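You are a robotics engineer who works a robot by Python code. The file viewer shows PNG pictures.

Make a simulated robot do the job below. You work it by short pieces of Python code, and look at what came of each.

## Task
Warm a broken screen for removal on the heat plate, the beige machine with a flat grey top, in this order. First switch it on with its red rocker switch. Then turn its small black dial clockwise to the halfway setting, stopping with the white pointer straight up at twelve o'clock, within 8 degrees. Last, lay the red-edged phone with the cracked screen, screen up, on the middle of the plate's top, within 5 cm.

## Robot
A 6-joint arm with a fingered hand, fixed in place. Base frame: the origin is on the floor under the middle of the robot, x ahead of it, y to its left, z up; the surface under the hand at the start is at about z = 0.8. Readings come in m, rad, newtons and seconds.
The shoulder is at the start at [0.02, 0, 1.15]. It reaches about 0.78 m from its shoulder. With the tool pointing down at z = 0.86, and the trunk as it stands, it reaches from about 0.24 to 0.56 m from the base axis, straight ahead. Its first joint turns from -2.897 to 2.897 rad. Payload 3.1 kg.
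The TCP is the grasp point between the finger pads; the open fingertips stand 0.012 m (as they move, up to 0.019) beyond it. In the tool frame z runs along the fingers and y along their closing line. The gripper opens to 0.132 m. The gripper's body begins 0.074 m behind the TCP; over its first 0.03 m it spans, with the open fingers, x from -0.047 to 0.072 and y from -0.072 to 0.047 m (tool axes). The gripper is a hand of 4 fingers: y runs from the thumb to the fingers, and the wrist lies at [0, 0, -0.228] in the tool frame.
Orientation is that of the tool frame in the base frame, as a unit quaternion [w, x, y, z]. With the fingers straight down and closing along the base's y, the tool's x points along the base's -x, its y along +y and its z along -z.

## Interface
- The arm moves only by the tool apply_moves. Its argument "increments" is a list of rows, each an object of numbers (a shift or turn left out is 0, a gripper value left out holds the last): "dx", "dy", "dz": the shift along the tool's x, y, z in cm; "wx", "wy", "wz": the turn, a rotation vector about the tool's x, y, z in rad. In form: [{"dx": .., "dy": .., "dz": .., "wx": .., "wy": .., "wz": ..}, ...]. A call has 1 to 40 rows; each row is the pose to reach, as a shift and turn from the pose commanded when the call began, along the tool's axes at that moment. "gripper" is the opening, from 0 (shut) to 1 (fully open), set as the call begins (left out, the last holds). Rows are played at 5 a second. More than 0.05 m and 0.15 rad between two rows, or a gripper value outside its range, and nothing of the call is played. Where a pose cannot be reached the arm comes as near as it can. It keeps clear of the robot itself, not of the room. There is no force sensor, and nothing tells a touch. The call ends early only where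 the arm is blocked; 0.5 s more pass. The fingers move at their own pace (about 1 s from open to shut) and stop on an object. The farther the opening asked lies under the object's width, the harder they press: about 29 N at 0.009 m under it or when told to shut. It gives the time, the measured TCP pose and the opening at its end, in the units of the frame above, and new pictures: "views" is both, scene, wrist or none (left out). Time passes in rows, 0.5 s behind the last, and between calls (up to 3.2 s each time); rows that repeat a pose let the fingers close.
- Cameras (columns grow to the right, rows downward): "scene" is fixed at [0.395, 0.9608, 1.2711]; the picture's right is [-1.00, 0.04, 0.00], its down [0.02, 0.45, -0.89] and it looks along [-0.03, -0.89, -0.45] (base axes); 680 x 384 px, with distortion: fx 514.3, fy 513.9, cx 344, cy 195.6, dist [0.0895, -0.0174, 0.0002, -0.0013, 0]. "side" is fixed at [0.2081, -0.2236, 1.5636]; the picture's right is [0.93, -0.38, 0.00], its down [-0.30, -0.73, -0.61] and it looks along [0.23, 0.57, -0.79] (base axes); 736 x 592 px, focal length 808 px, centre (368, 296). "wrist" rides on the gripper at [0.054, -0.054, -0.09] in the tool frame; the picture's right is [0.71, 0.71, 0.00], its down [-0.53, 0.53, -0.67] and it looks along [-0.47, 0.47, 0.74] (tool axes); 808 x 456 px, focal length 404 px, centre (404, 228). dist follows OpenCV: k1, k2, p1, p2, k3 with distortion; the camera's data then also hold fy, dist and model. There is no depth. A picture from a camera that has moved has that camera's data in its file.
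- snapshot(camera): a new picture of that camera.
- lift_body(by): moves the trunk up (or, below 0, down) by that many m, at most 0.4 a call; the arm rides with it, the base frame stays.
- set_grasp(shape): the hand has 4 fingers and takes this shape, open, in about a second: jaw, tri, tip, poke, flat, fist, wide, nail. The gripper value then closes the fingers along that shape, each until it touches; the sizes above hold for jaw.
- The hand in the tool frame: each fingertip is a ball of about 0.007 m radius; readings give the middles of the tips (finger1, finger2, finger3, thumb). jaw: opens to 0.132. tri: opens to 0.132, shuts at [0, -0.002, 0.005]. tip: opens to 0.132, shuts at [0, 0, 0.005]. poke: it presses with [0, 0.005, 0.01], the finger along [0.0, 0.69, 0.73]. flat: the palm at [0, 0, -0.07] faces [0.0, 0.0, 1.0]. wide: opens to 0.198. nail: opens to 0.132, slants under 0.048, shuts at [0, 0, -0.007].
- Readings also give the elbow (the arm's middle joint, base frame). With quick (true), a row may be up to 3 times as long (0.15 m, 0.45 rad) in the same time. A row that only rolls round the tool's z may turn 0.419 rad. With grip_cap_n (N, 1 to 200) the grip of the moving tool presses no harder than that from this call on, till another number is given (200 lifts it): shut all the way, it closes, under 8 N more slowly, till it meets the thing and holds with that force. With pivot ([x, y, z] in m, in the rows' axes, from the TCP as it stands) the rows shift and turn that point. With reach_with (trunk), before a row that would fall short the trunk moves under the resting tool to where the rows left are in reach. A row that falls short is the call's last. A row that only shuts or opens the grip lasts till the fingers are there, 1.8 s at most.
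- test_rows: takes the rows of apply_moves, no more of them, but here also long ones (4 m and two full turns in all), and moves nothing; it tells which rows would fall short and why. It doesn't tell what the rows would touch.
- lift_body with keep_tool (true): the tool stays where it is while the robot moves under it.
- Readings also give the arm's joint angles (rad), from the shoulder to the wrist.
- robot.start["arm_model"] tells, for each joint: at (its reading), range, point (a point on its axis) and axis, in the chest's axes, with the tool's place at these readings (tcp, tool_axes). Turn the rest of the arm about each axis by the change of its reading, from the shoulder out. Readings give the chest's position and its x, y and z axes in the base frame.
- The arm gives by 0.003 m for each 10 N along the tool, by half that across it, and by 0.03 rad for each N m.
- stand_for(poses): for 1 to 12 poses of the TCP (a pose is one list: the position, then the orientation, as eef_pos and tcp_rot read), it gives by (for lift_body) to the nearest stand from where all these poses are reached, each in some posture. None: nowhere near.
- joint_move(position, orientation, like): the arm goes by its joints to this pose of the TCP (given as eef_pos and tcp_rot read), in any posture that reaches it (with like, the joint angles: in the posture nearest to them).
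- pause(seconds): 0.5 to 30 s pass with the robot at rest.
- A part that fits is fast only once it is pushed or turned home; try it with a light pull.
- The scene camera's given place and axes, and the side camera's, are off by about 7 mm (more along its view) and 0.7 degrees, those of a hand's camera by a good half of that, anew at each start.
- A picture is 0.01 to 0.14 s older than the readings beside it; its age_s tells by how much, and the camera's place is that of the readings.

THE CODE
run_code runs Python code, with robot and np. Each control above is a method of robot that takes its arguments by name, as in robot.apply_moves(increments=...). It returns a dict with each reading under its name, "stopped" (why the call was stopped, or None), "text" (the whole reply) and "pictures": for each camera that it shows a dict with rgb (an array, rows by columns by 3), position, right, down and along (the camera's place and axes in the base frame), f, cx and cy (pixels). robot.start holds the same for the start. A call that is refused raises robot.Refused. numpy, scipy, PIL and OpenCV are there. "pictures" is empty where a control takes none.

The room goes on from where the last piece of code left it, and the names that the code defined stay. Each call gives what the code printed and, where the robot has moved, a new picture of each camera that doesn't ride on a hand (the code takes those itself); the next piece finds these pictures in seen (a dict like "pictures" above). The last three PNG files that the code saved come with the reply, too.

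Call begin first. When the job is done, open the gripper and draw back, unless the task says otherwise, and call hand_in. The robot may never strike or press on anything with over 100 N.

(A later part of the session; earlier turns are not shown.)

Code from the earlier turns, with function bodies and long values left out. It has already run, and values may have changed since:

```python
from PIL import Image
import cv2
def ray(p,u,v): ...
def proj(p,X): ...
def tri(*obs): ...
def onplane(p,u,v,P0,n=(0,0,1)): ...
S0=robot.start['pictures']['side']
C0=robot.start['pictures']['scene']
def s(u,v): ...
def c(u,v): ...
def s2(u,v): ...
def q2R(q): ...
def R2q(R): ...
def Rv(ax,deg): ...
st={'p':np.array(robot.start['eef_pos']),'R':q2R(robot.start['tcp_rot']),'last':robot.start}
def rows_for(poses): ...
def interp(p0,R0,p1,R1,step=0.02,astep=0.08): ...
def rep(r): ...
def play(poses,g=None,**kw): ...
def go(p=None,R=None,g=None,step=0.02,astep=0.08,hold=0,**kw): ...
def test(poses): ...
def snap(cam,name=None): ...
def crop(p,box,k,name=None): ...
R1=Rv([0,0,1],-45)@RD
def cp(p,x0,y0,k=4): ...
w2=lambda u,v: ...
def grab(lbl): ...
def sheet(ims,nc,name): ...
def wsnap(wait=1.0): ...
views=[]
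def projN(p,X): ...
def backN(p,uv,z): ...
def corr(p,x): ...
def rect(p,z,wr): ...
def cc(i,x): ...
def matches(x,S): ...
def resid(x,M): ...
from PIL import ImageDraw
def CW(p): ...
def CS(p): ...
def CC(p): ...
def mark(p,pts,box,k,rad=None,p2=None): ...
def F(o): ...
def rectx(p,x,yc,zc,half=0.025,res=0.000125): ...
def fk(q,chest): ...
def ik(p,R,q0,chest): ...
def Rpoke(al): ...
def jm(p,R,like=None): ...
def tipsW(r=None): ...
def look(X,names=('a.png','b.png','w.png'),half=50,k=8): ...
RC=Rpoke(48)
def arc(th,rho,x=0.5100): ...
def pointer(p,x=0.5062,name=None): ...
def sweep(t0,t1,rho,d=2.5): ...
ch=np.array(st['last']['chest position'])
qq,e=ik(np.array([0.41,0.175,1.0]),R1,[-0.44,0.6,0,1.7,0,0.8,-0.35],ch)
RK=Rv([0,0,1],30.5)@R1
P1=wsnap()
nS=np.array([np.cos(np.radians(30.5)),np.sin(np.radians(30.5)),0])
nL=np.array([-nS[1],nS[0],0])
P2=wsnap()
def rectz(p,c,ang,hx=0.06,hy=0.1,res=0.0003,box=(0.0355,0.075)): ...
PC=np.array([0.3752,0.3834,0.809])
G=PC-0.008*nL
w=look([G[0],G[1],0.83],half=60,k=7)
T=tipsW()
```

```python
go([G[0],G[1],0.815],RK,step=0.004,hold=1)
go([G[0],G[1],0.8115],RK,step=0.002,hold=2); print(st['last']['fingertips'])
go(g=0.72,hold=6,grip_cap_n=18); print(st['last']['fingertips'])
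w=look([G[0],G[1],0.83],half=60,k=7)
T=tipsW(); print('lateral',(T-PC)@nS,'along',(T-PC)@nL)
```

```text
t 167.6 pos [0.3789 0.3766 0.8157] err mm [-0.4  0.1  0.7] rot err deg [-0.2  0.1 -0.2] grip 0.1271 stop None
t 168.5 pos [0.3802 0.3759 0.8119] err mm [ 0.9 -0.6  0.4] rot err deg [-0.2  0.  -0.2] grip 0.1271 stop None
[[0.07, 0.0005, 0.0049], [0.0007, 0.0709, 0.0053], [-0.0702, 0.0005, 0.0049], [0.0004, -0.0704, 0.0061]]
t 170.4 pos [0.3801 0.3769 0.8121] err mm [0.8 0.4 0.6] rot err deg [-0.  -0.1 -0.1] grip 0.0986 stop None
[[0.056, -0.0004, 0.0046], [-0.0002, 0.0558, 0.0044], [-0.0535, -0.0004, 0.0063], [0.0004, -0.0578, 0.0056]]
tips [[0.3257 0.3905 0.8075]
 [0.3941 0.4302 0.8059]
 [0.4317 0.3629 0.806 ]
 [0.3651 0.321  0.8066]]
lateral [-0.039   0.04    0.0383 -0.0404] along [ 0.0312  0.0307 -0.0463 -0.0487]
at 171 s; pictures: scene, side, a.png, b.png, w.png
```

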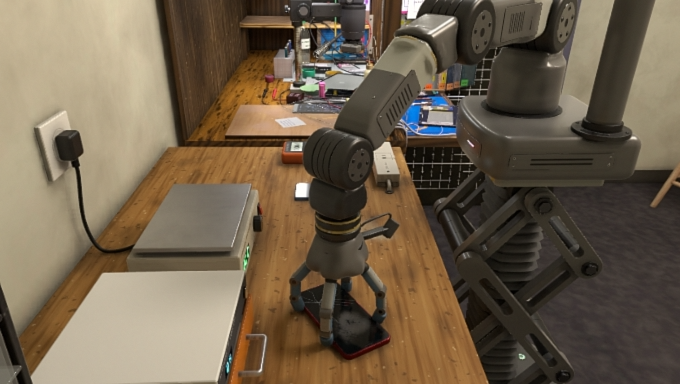

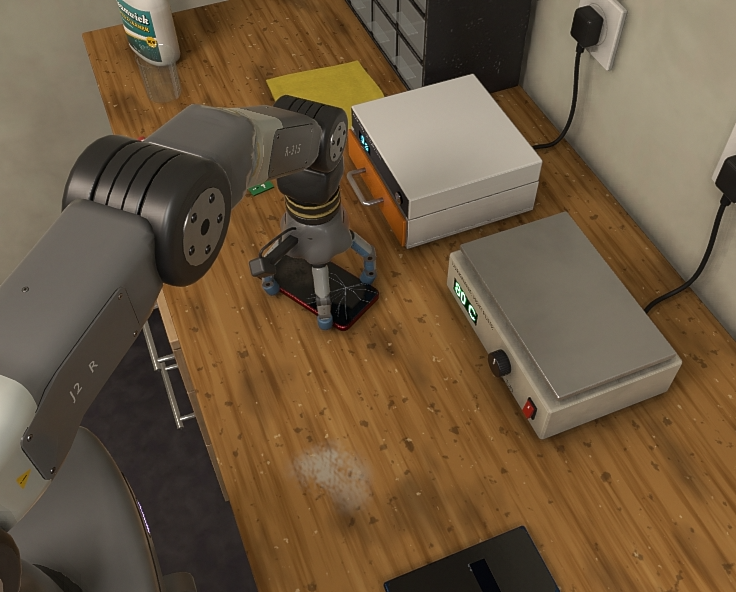

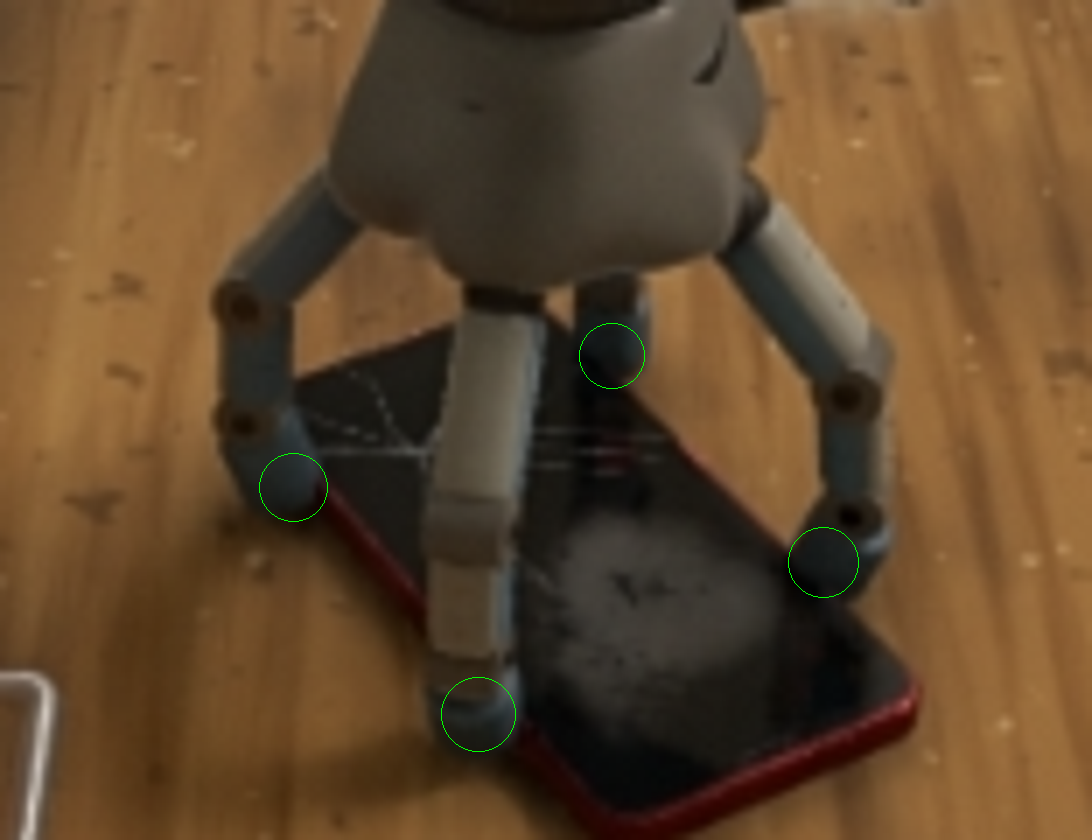

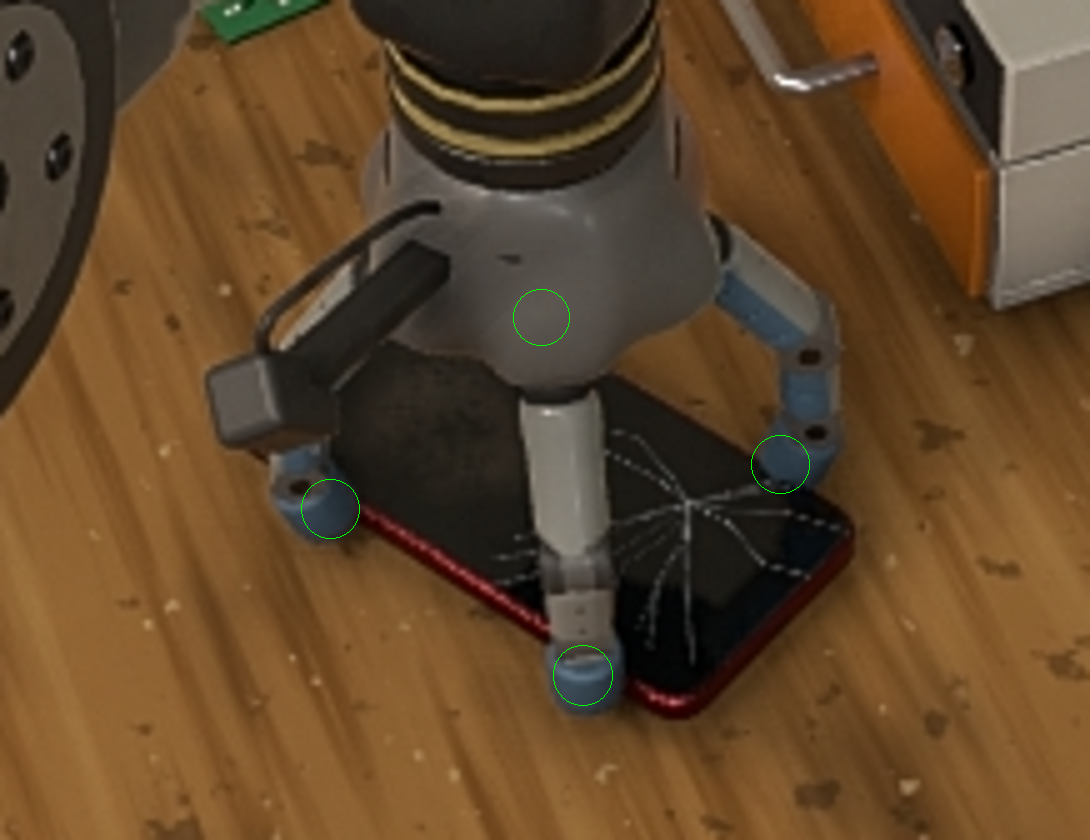

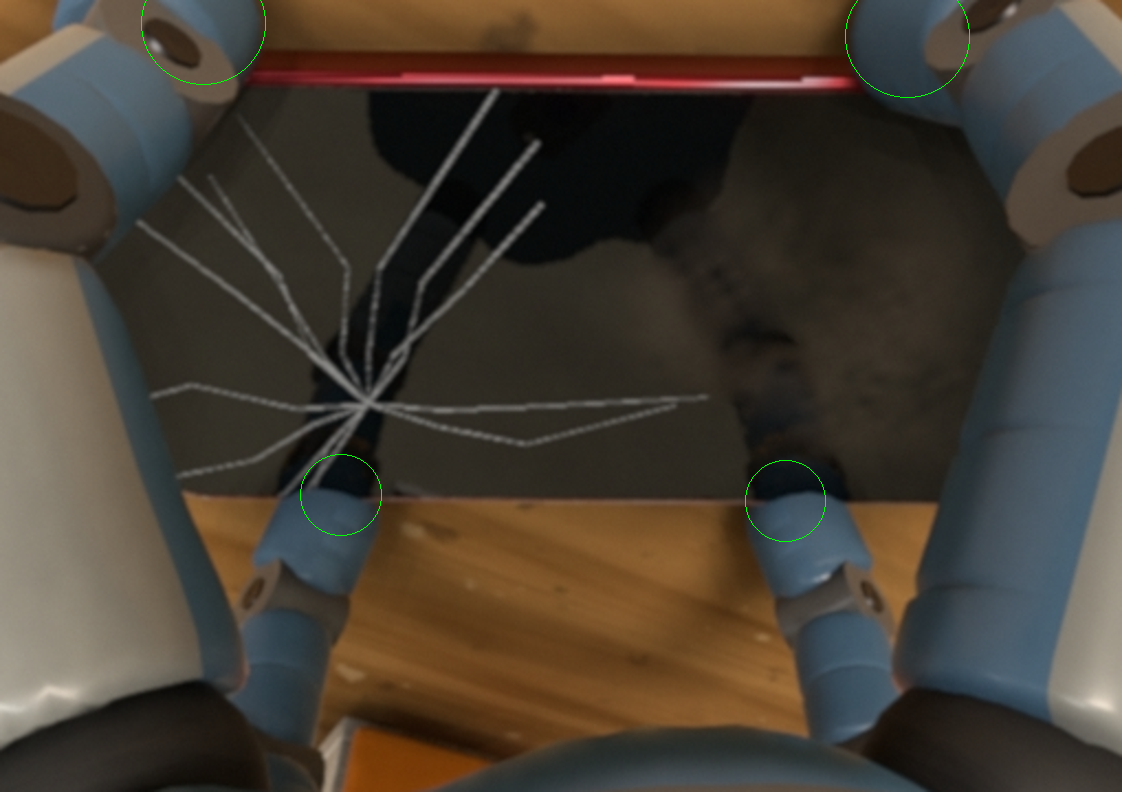

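```python
go(g=0.68,hold=4,grip_cap_n=18); print(st['last']['fingertips'])
wg=wsnap(0.5)
go([G[0],G[1],0.824],RK,step=0.002,hold=1); print(st['last']['fingertips'])
w=look([G[0],G[1],0.83],half=60,k=7)
sheet([Image.fromarray(x['rgb']) for x in (wg,w)],1,'w.png')
```

```text
t 172.5 pos [0.3801 0.377  0.8122] err mm [0.8 0.5 0.7] rot err deg [-0.  -0.1 -0.1] grip 0.0982 stop None
[[0.0545, 0.0001, 0.0063], [-0.0002, 0.0552, 0.0063], [-0.0535, -0.0004, 0.0063], [0.0001, -0.0569, 0.0062]]
t 175.1 pos [0.3798 0.3763 0.8228] err mm [ 0.5 -0.2 -1.2] rot err deg [-0.1 -0.1 -0.1] grip 0.0975 stop None
[[0.0555, -0.0007, 0.0053], [-0.0002, 0.0552, 0.0063], [-0.0535, -0.0004, 0.0063], [0.0001, -0.0569, 0.0062]]
tips [[0.3259 0.3896 0.8174]
 [0.3939 0.4297 0.8164]
 [0.4315 0.3624 0.8166]
 [0.3654 0.3212 0.8167]]
at 176 s; pictures: scene, side, a.png, b.png, w.png
```

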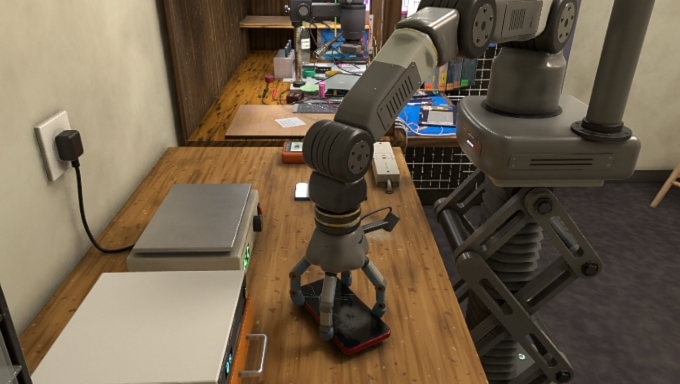

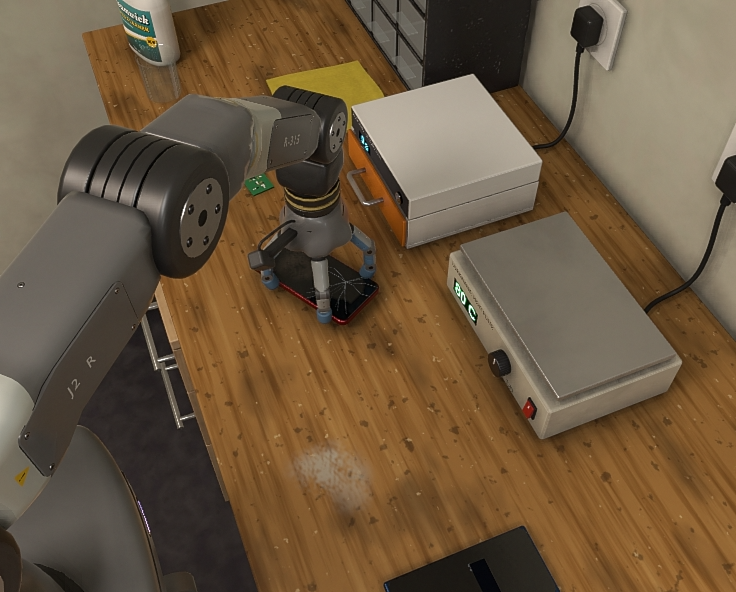

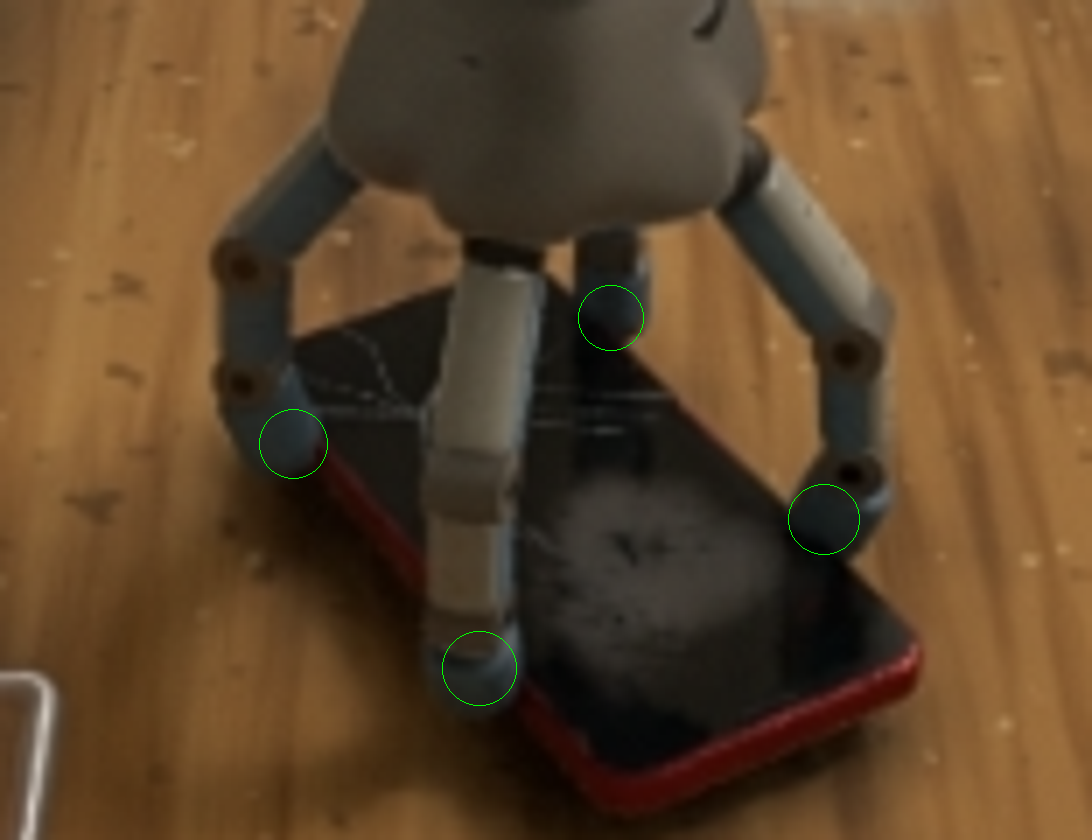

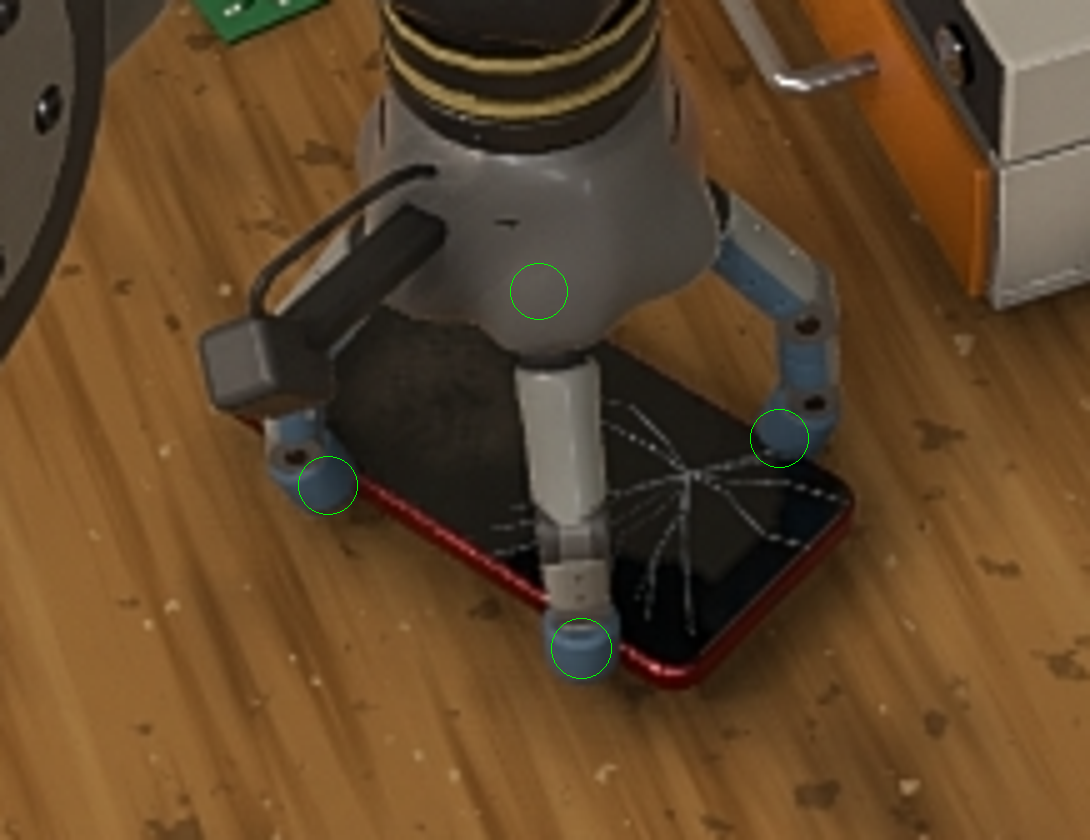

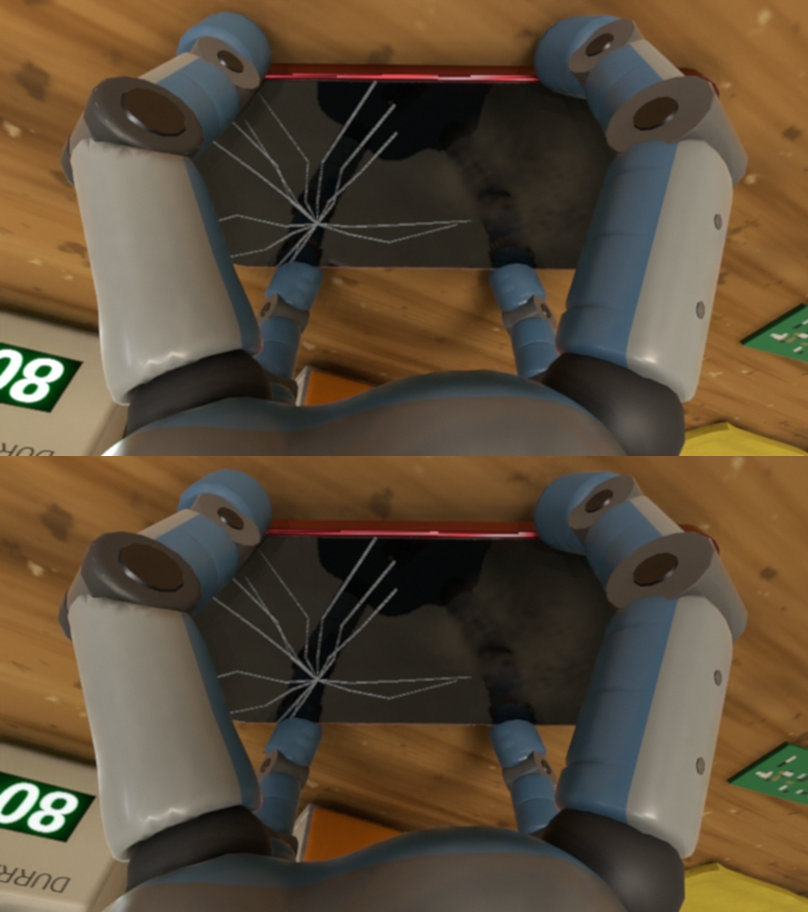

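```python
go([G[0],G[1],0.84],RK,step=0.005)
go([0.41,0.19,0.84],R1,step=0.012,astep=0.04)
w1_=wsnap(0.5); print(st['last']['grip_width'])
go([0.43,0.185,0.915],R1,step=0.008)
w2_=wsnap(0.5); print(st['last']['grip_width'],st['last']['fingertips'])
sheet([Image.fromarray(x['rgb']) for x in (w1_,w2_)],1,'w.png')
# plate corners with corrected cameras
PL=[tri((CS(S0),)+s(*a)[1:],(CC(C0),)+c(*b)[1:])[0] for a,b in [((122,183),(528,350)),((545,47),(135,352)),((985,618),(297,97)),((514,790),(605,96))]]
print(np.array(PL),np.mean(PL,0))
```

```text
t 177.0 pos [0.3798 0.3765 0.8397] err mm [ 0.5 -0.  -0.3] rot err deg [-0.1 -0.1 -0.1] grip 0.0974 stop None
t 180.7 pos [0.4101 0.1892 0.8392] err mm [ 0.1 -0.8 -0.8] rot err deg [-0.2 -0.2  0.1] grip 0.0973 stop None
0.0973
t 183.7 pos [0.4308 0.1856 0.9154] err mm [0.8 0.6 0.4] rot err deg [-0.1 -0.1  0.2] grip 0.0973 stop None
0.0973 [[0.0555, -0.0007, 0.0053], [-0.0001, 0.0564, 0.006], [-0.0537, 0.0007, 0.005], [-0.0001, -0.0567, 0.0065]]
[[0.5313 0.3132 0.877 ]
 [0.6688 0.3124 0.8784]
 [0.6691 0.0945 0.8773]
 [0.5316 0.0958 0.8777]] [0.6002 0.204  0.8776]
at 184 s; pictures: scene, side, w.png
```

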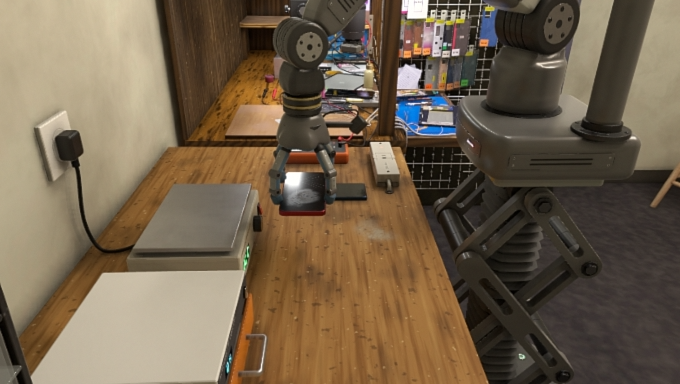

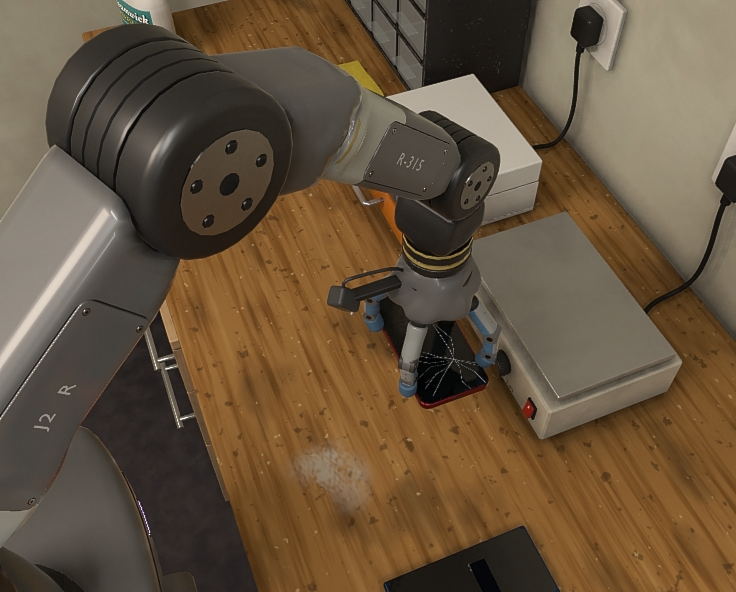

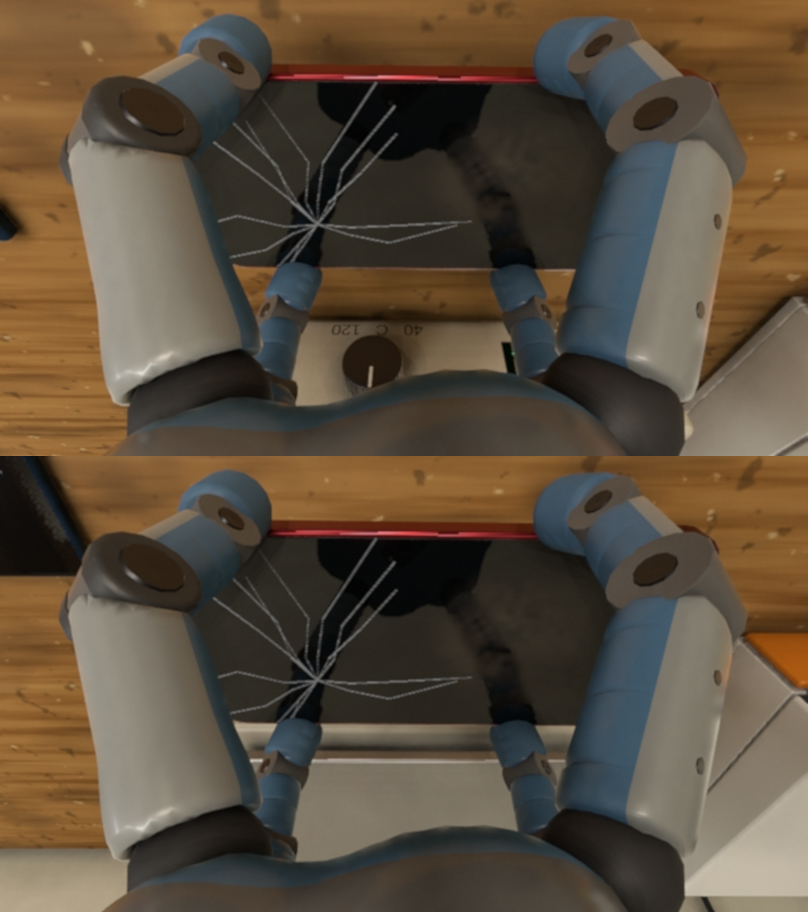

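```python
def RB(be): return Rv([0,1,0],-be)@R1
path=interp(st['p'],st['R'],[0.52,0.188,0.912],RB(6),0.01,0.03)+interp([0.52,0.188,0.912],RB(6),[0.555,0.188,0.902],RB(6),0.004)
r=robot.test_rows(increments=rows_for(path+[(np.array([0.555,0.188,0.889]),RB(6))])); print(r['text'])
if 'every row is in reach' in r['text']:
    play(path+[path[-1]]); print(st['last']['joint angles'],st['last']['chest position'])
    w=look([0.555,0.19,0.90],half=50,k=8)
```

```text
every row is in reach
fingertips at the last pose, as now bent (base frame): [[0.517, 0.227, 0.88], [0.595, 0.228, 0.887], [0.594, 0.15, 0.888], [0.516, 0.148, 0.879]]
t 188.9 pos [0.555  0.1883 0.9027] err mm [0.  0.3 0.7] rot err deg [ 0.1 -0.   0.1] grip 0.0973 stop None
[-0.351, 1.335, 0.0, 0.548, -0.038, 1.157, -0.422] [0.0019, 0.0017, 1.1501]
tips [[0.5159 0.227  0.8932]
 [0.5953 0.2282 0.9009]
 [0.5939 0.1509 0.9016]
 [0.516  0.1481 0.8919]]
at 190 s; pictures: scene, side, a.png, b.png, w.png
```

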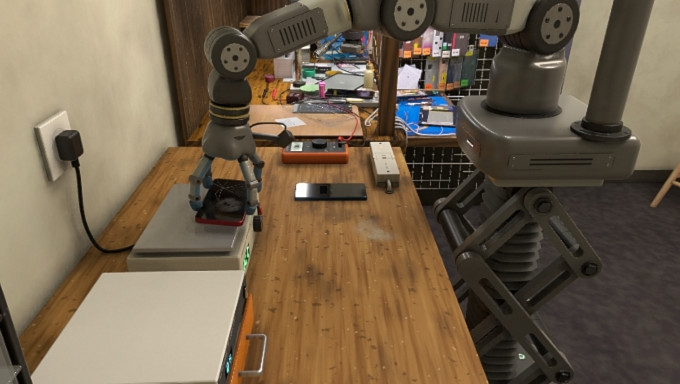

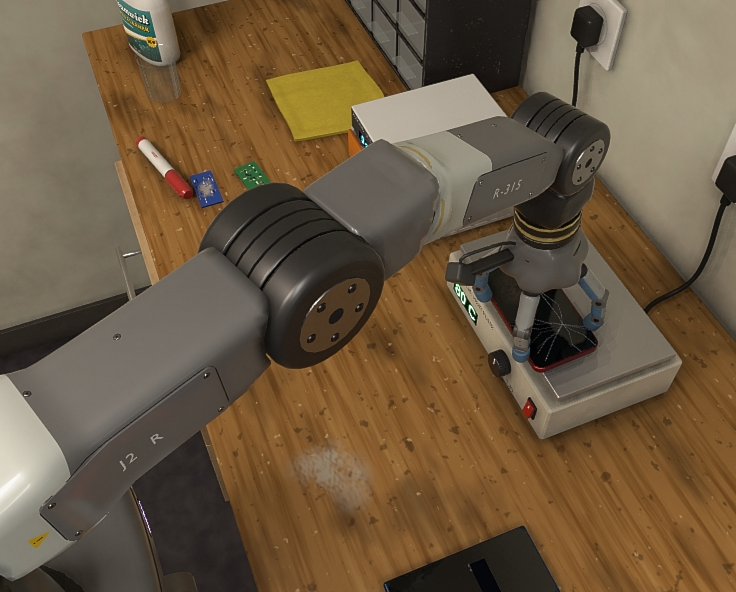

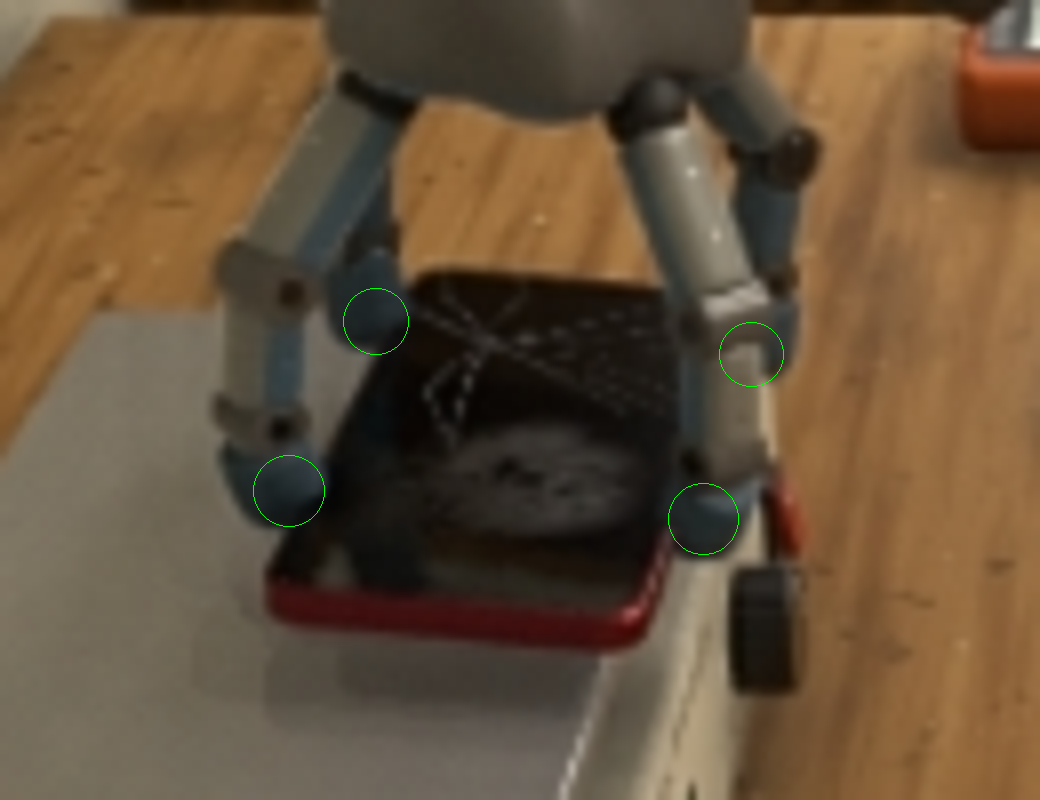

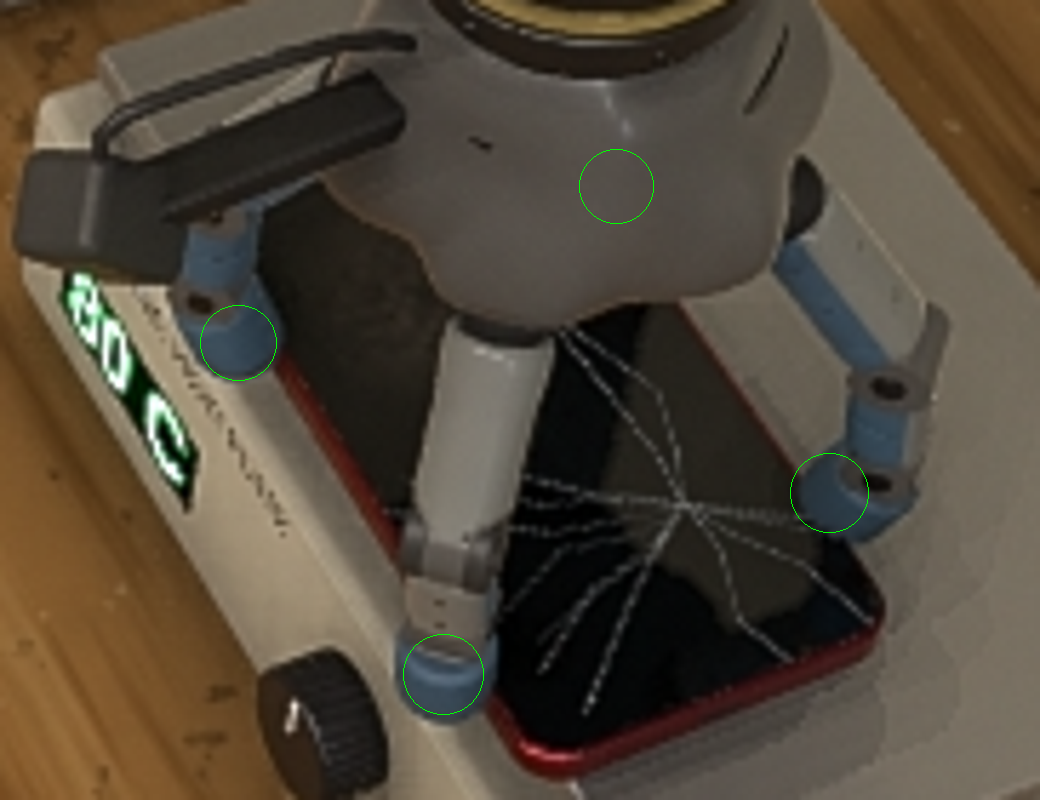

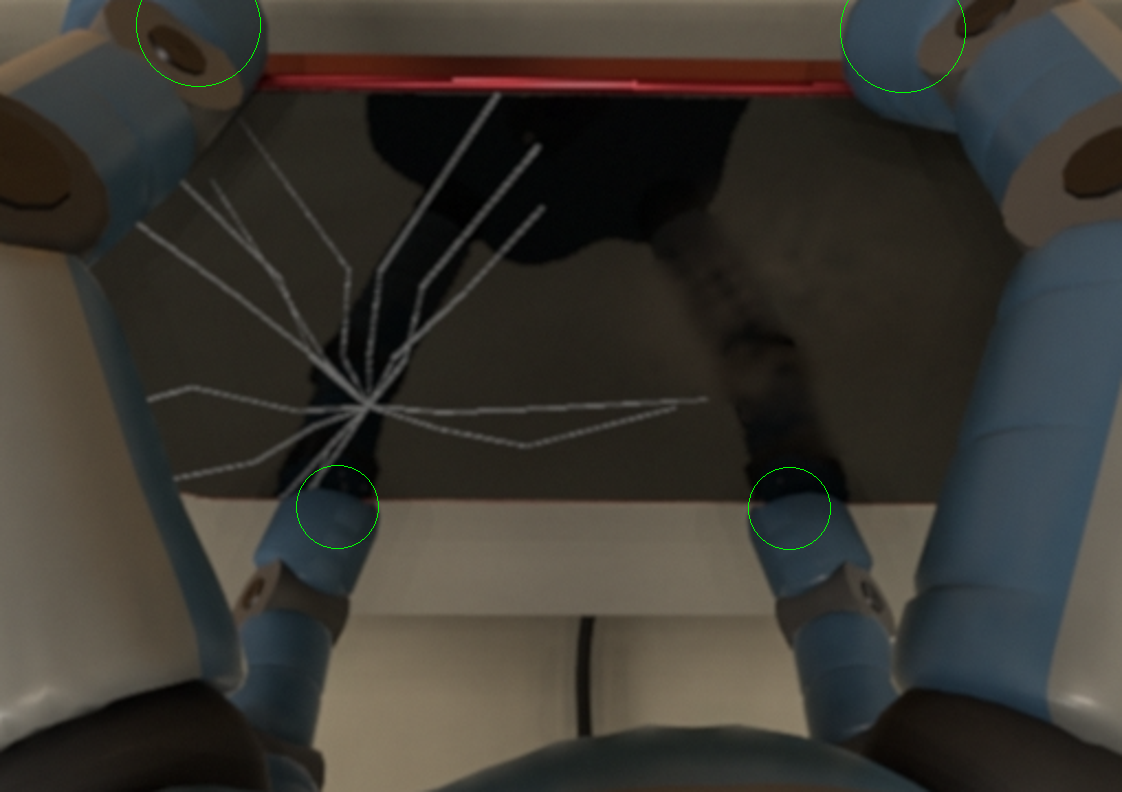

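```python
go([0.553,0.188,0.894],RB(5),step=0.002,hold=1)
go([0.553,0.188,0.8905],RB(5),step=0.001,hold=1); print(st['last']['fingertips'])
go([0.553,0.188,0.889],RB(5),step=0.001,hold=1); print(st['last']['fingertips'])
w=look([0.555,0.19,0.90],half=50,k=8)
```

```text
t 191.2 pos [0.5537 0.1881 0.8936] err mm [ 0.7  0.1 -0.4] rot err deg [-0.1  0.1  0.2] grip 0.0973 stop None
t 192.7 pos [0.5535 0.1879 0.8918] err mm [ 0.5 -0.1  1.3] rot err deg [-0.1  0.1  0.2] grip 0.0972 stop None
[[0.0555, -0.0007, 0.0053], [-0.0001, 0.0564, 0.006], [-0.0537, 0.0007, 0.005], [-0.0001, -0.0567, 0.0065]]
t 193.8 pos [0.5533 0.1879 0.8916] err mm [ 0.3 -0.1  2.6] rot err deg [-0.   0.2  0.1] grip 0.0972 stop None
[[0.0555, -0.0007, 0.0053], [-0.0001, 0.0564, 0.006], [-0.0537, 0.0007, 0.005], [-0.0001, -0.0567, 0.0065]]
tips [[0.5141 0.2266 0.883 ]
 [0.5935 0.2278 0.889 ]
 [0.5921 0.1505 0.8899]
 [0.5141 0.1476 0.8818]]
at 194 s; pictures: scene, side, a.png, b.png, w.png
```

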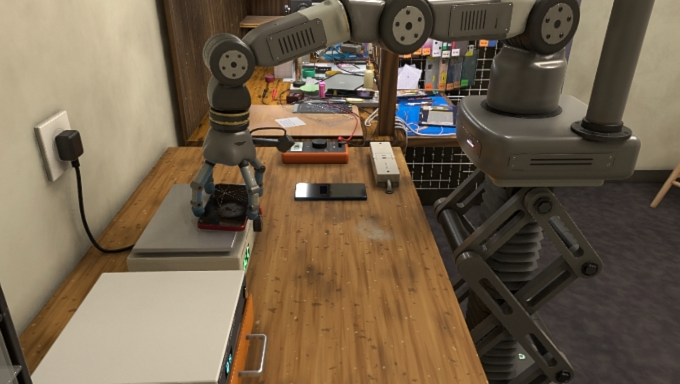

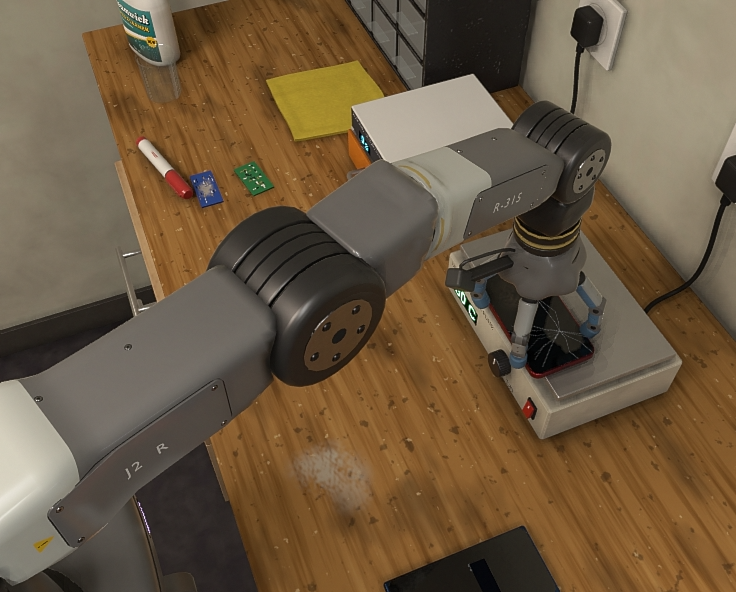

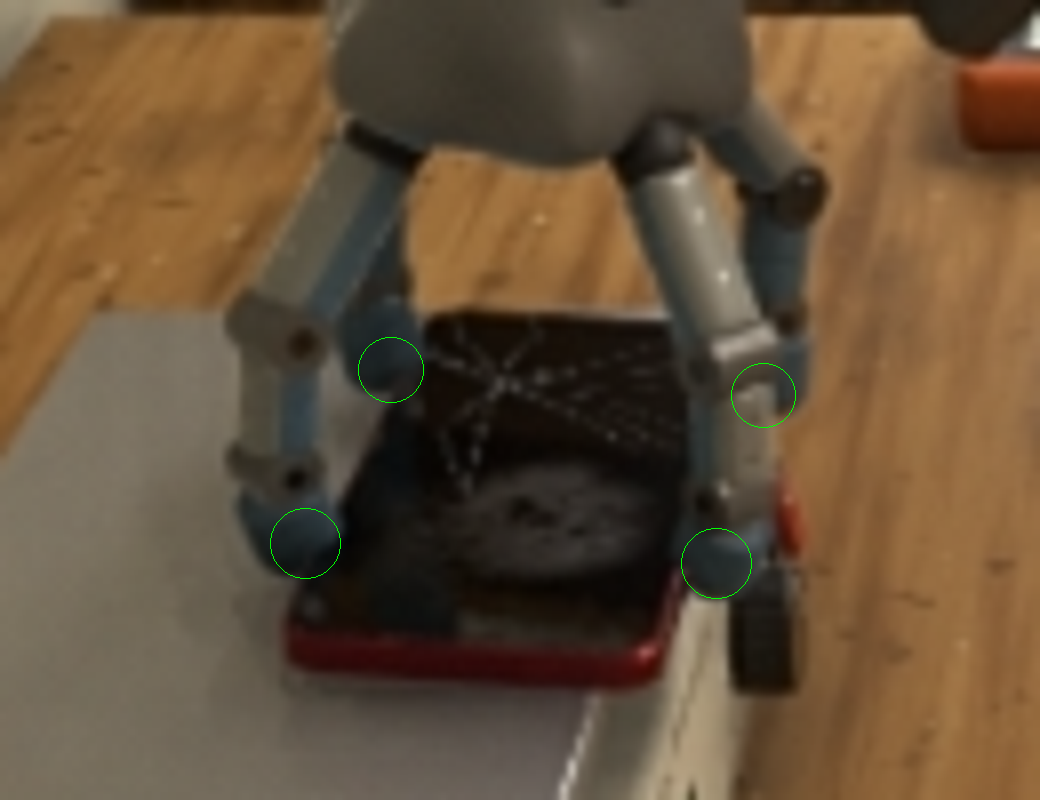

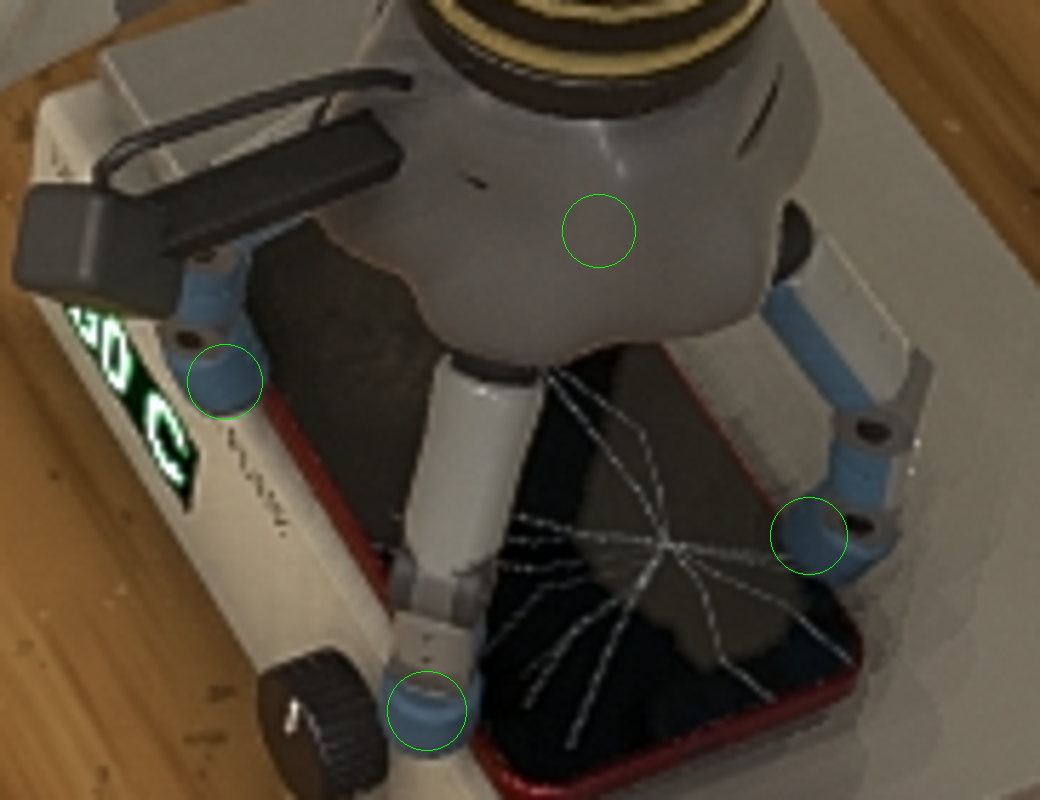

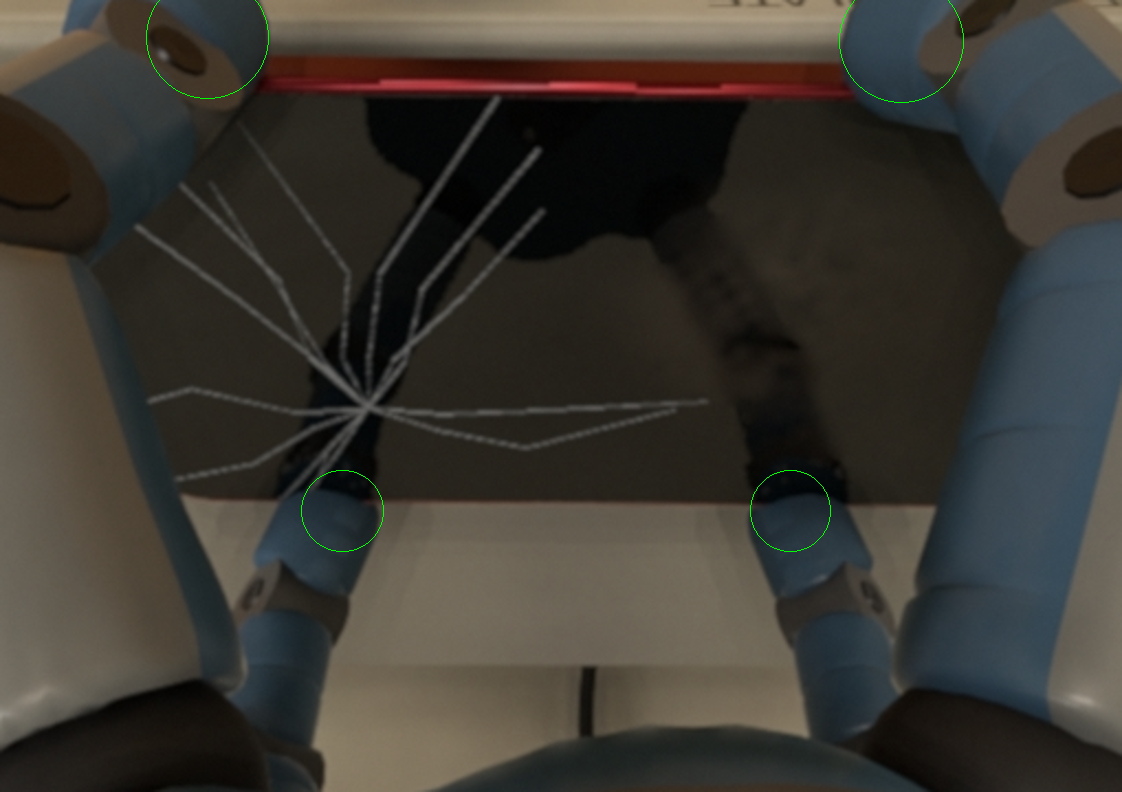

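```python
go([0.553,0.188,0.891],RB(5),step=0.001,hold=1)
for g in (0.73,0.77,0.81,0.87):
    go(g=g,hold=2)
print(st['last']['fingertips'])
w=look([0.555,0.19,0.90],half=50,k=8)
```

```text
t 195.7 pos [0.553  0.1878 0.8918] err mm [ 0.  -0.2  0.8] rot err deg [-0.1  0.2  0.2] grip 0.0972 stop None
t 196.8 pos [0.5531 0.1878 0.8914] err mm [ 0.1 -0.2  0.4] rot err deg [-0.   0.2  0. ] grip 0.0992 stop None
t 197.6 pos [0.5531 0.1878 0.8908] err mm [ 0.1 -0.2 -0.2] rot err deg [-0.1  0.1  0.1] grip 0.1002 stop None
t 199.0 pos [0.5534 0.1877 0.8906] err mm [ 0.4 -0.3 -0.4] rot err deg [-0.1  0.1  0.1] grip 0.1055 stop None
t 200.2 pos [0.5534 0.1878 0.8906] err mm [ 0.4 -0.2 -0.4] rot err deg [-0.1  0.1  0.1] grip 0.1119 stop None
[[0.063, 0.0, 0.0045], [-0.0005, 0.0642, 0.0051], [-0.064, -0.0003, 0.0043], [0.0, -0.0641, 0.0055]]
tips [[0.5093 0.2322 0.8822]
 [0.5993 0.233  0.8894]
 [0.5988 0.1424 0.8902]
 [0.5088 0.1424 0.8813]]
at 201 s; pictures: scene, side, a.png, b.png, w.png
```

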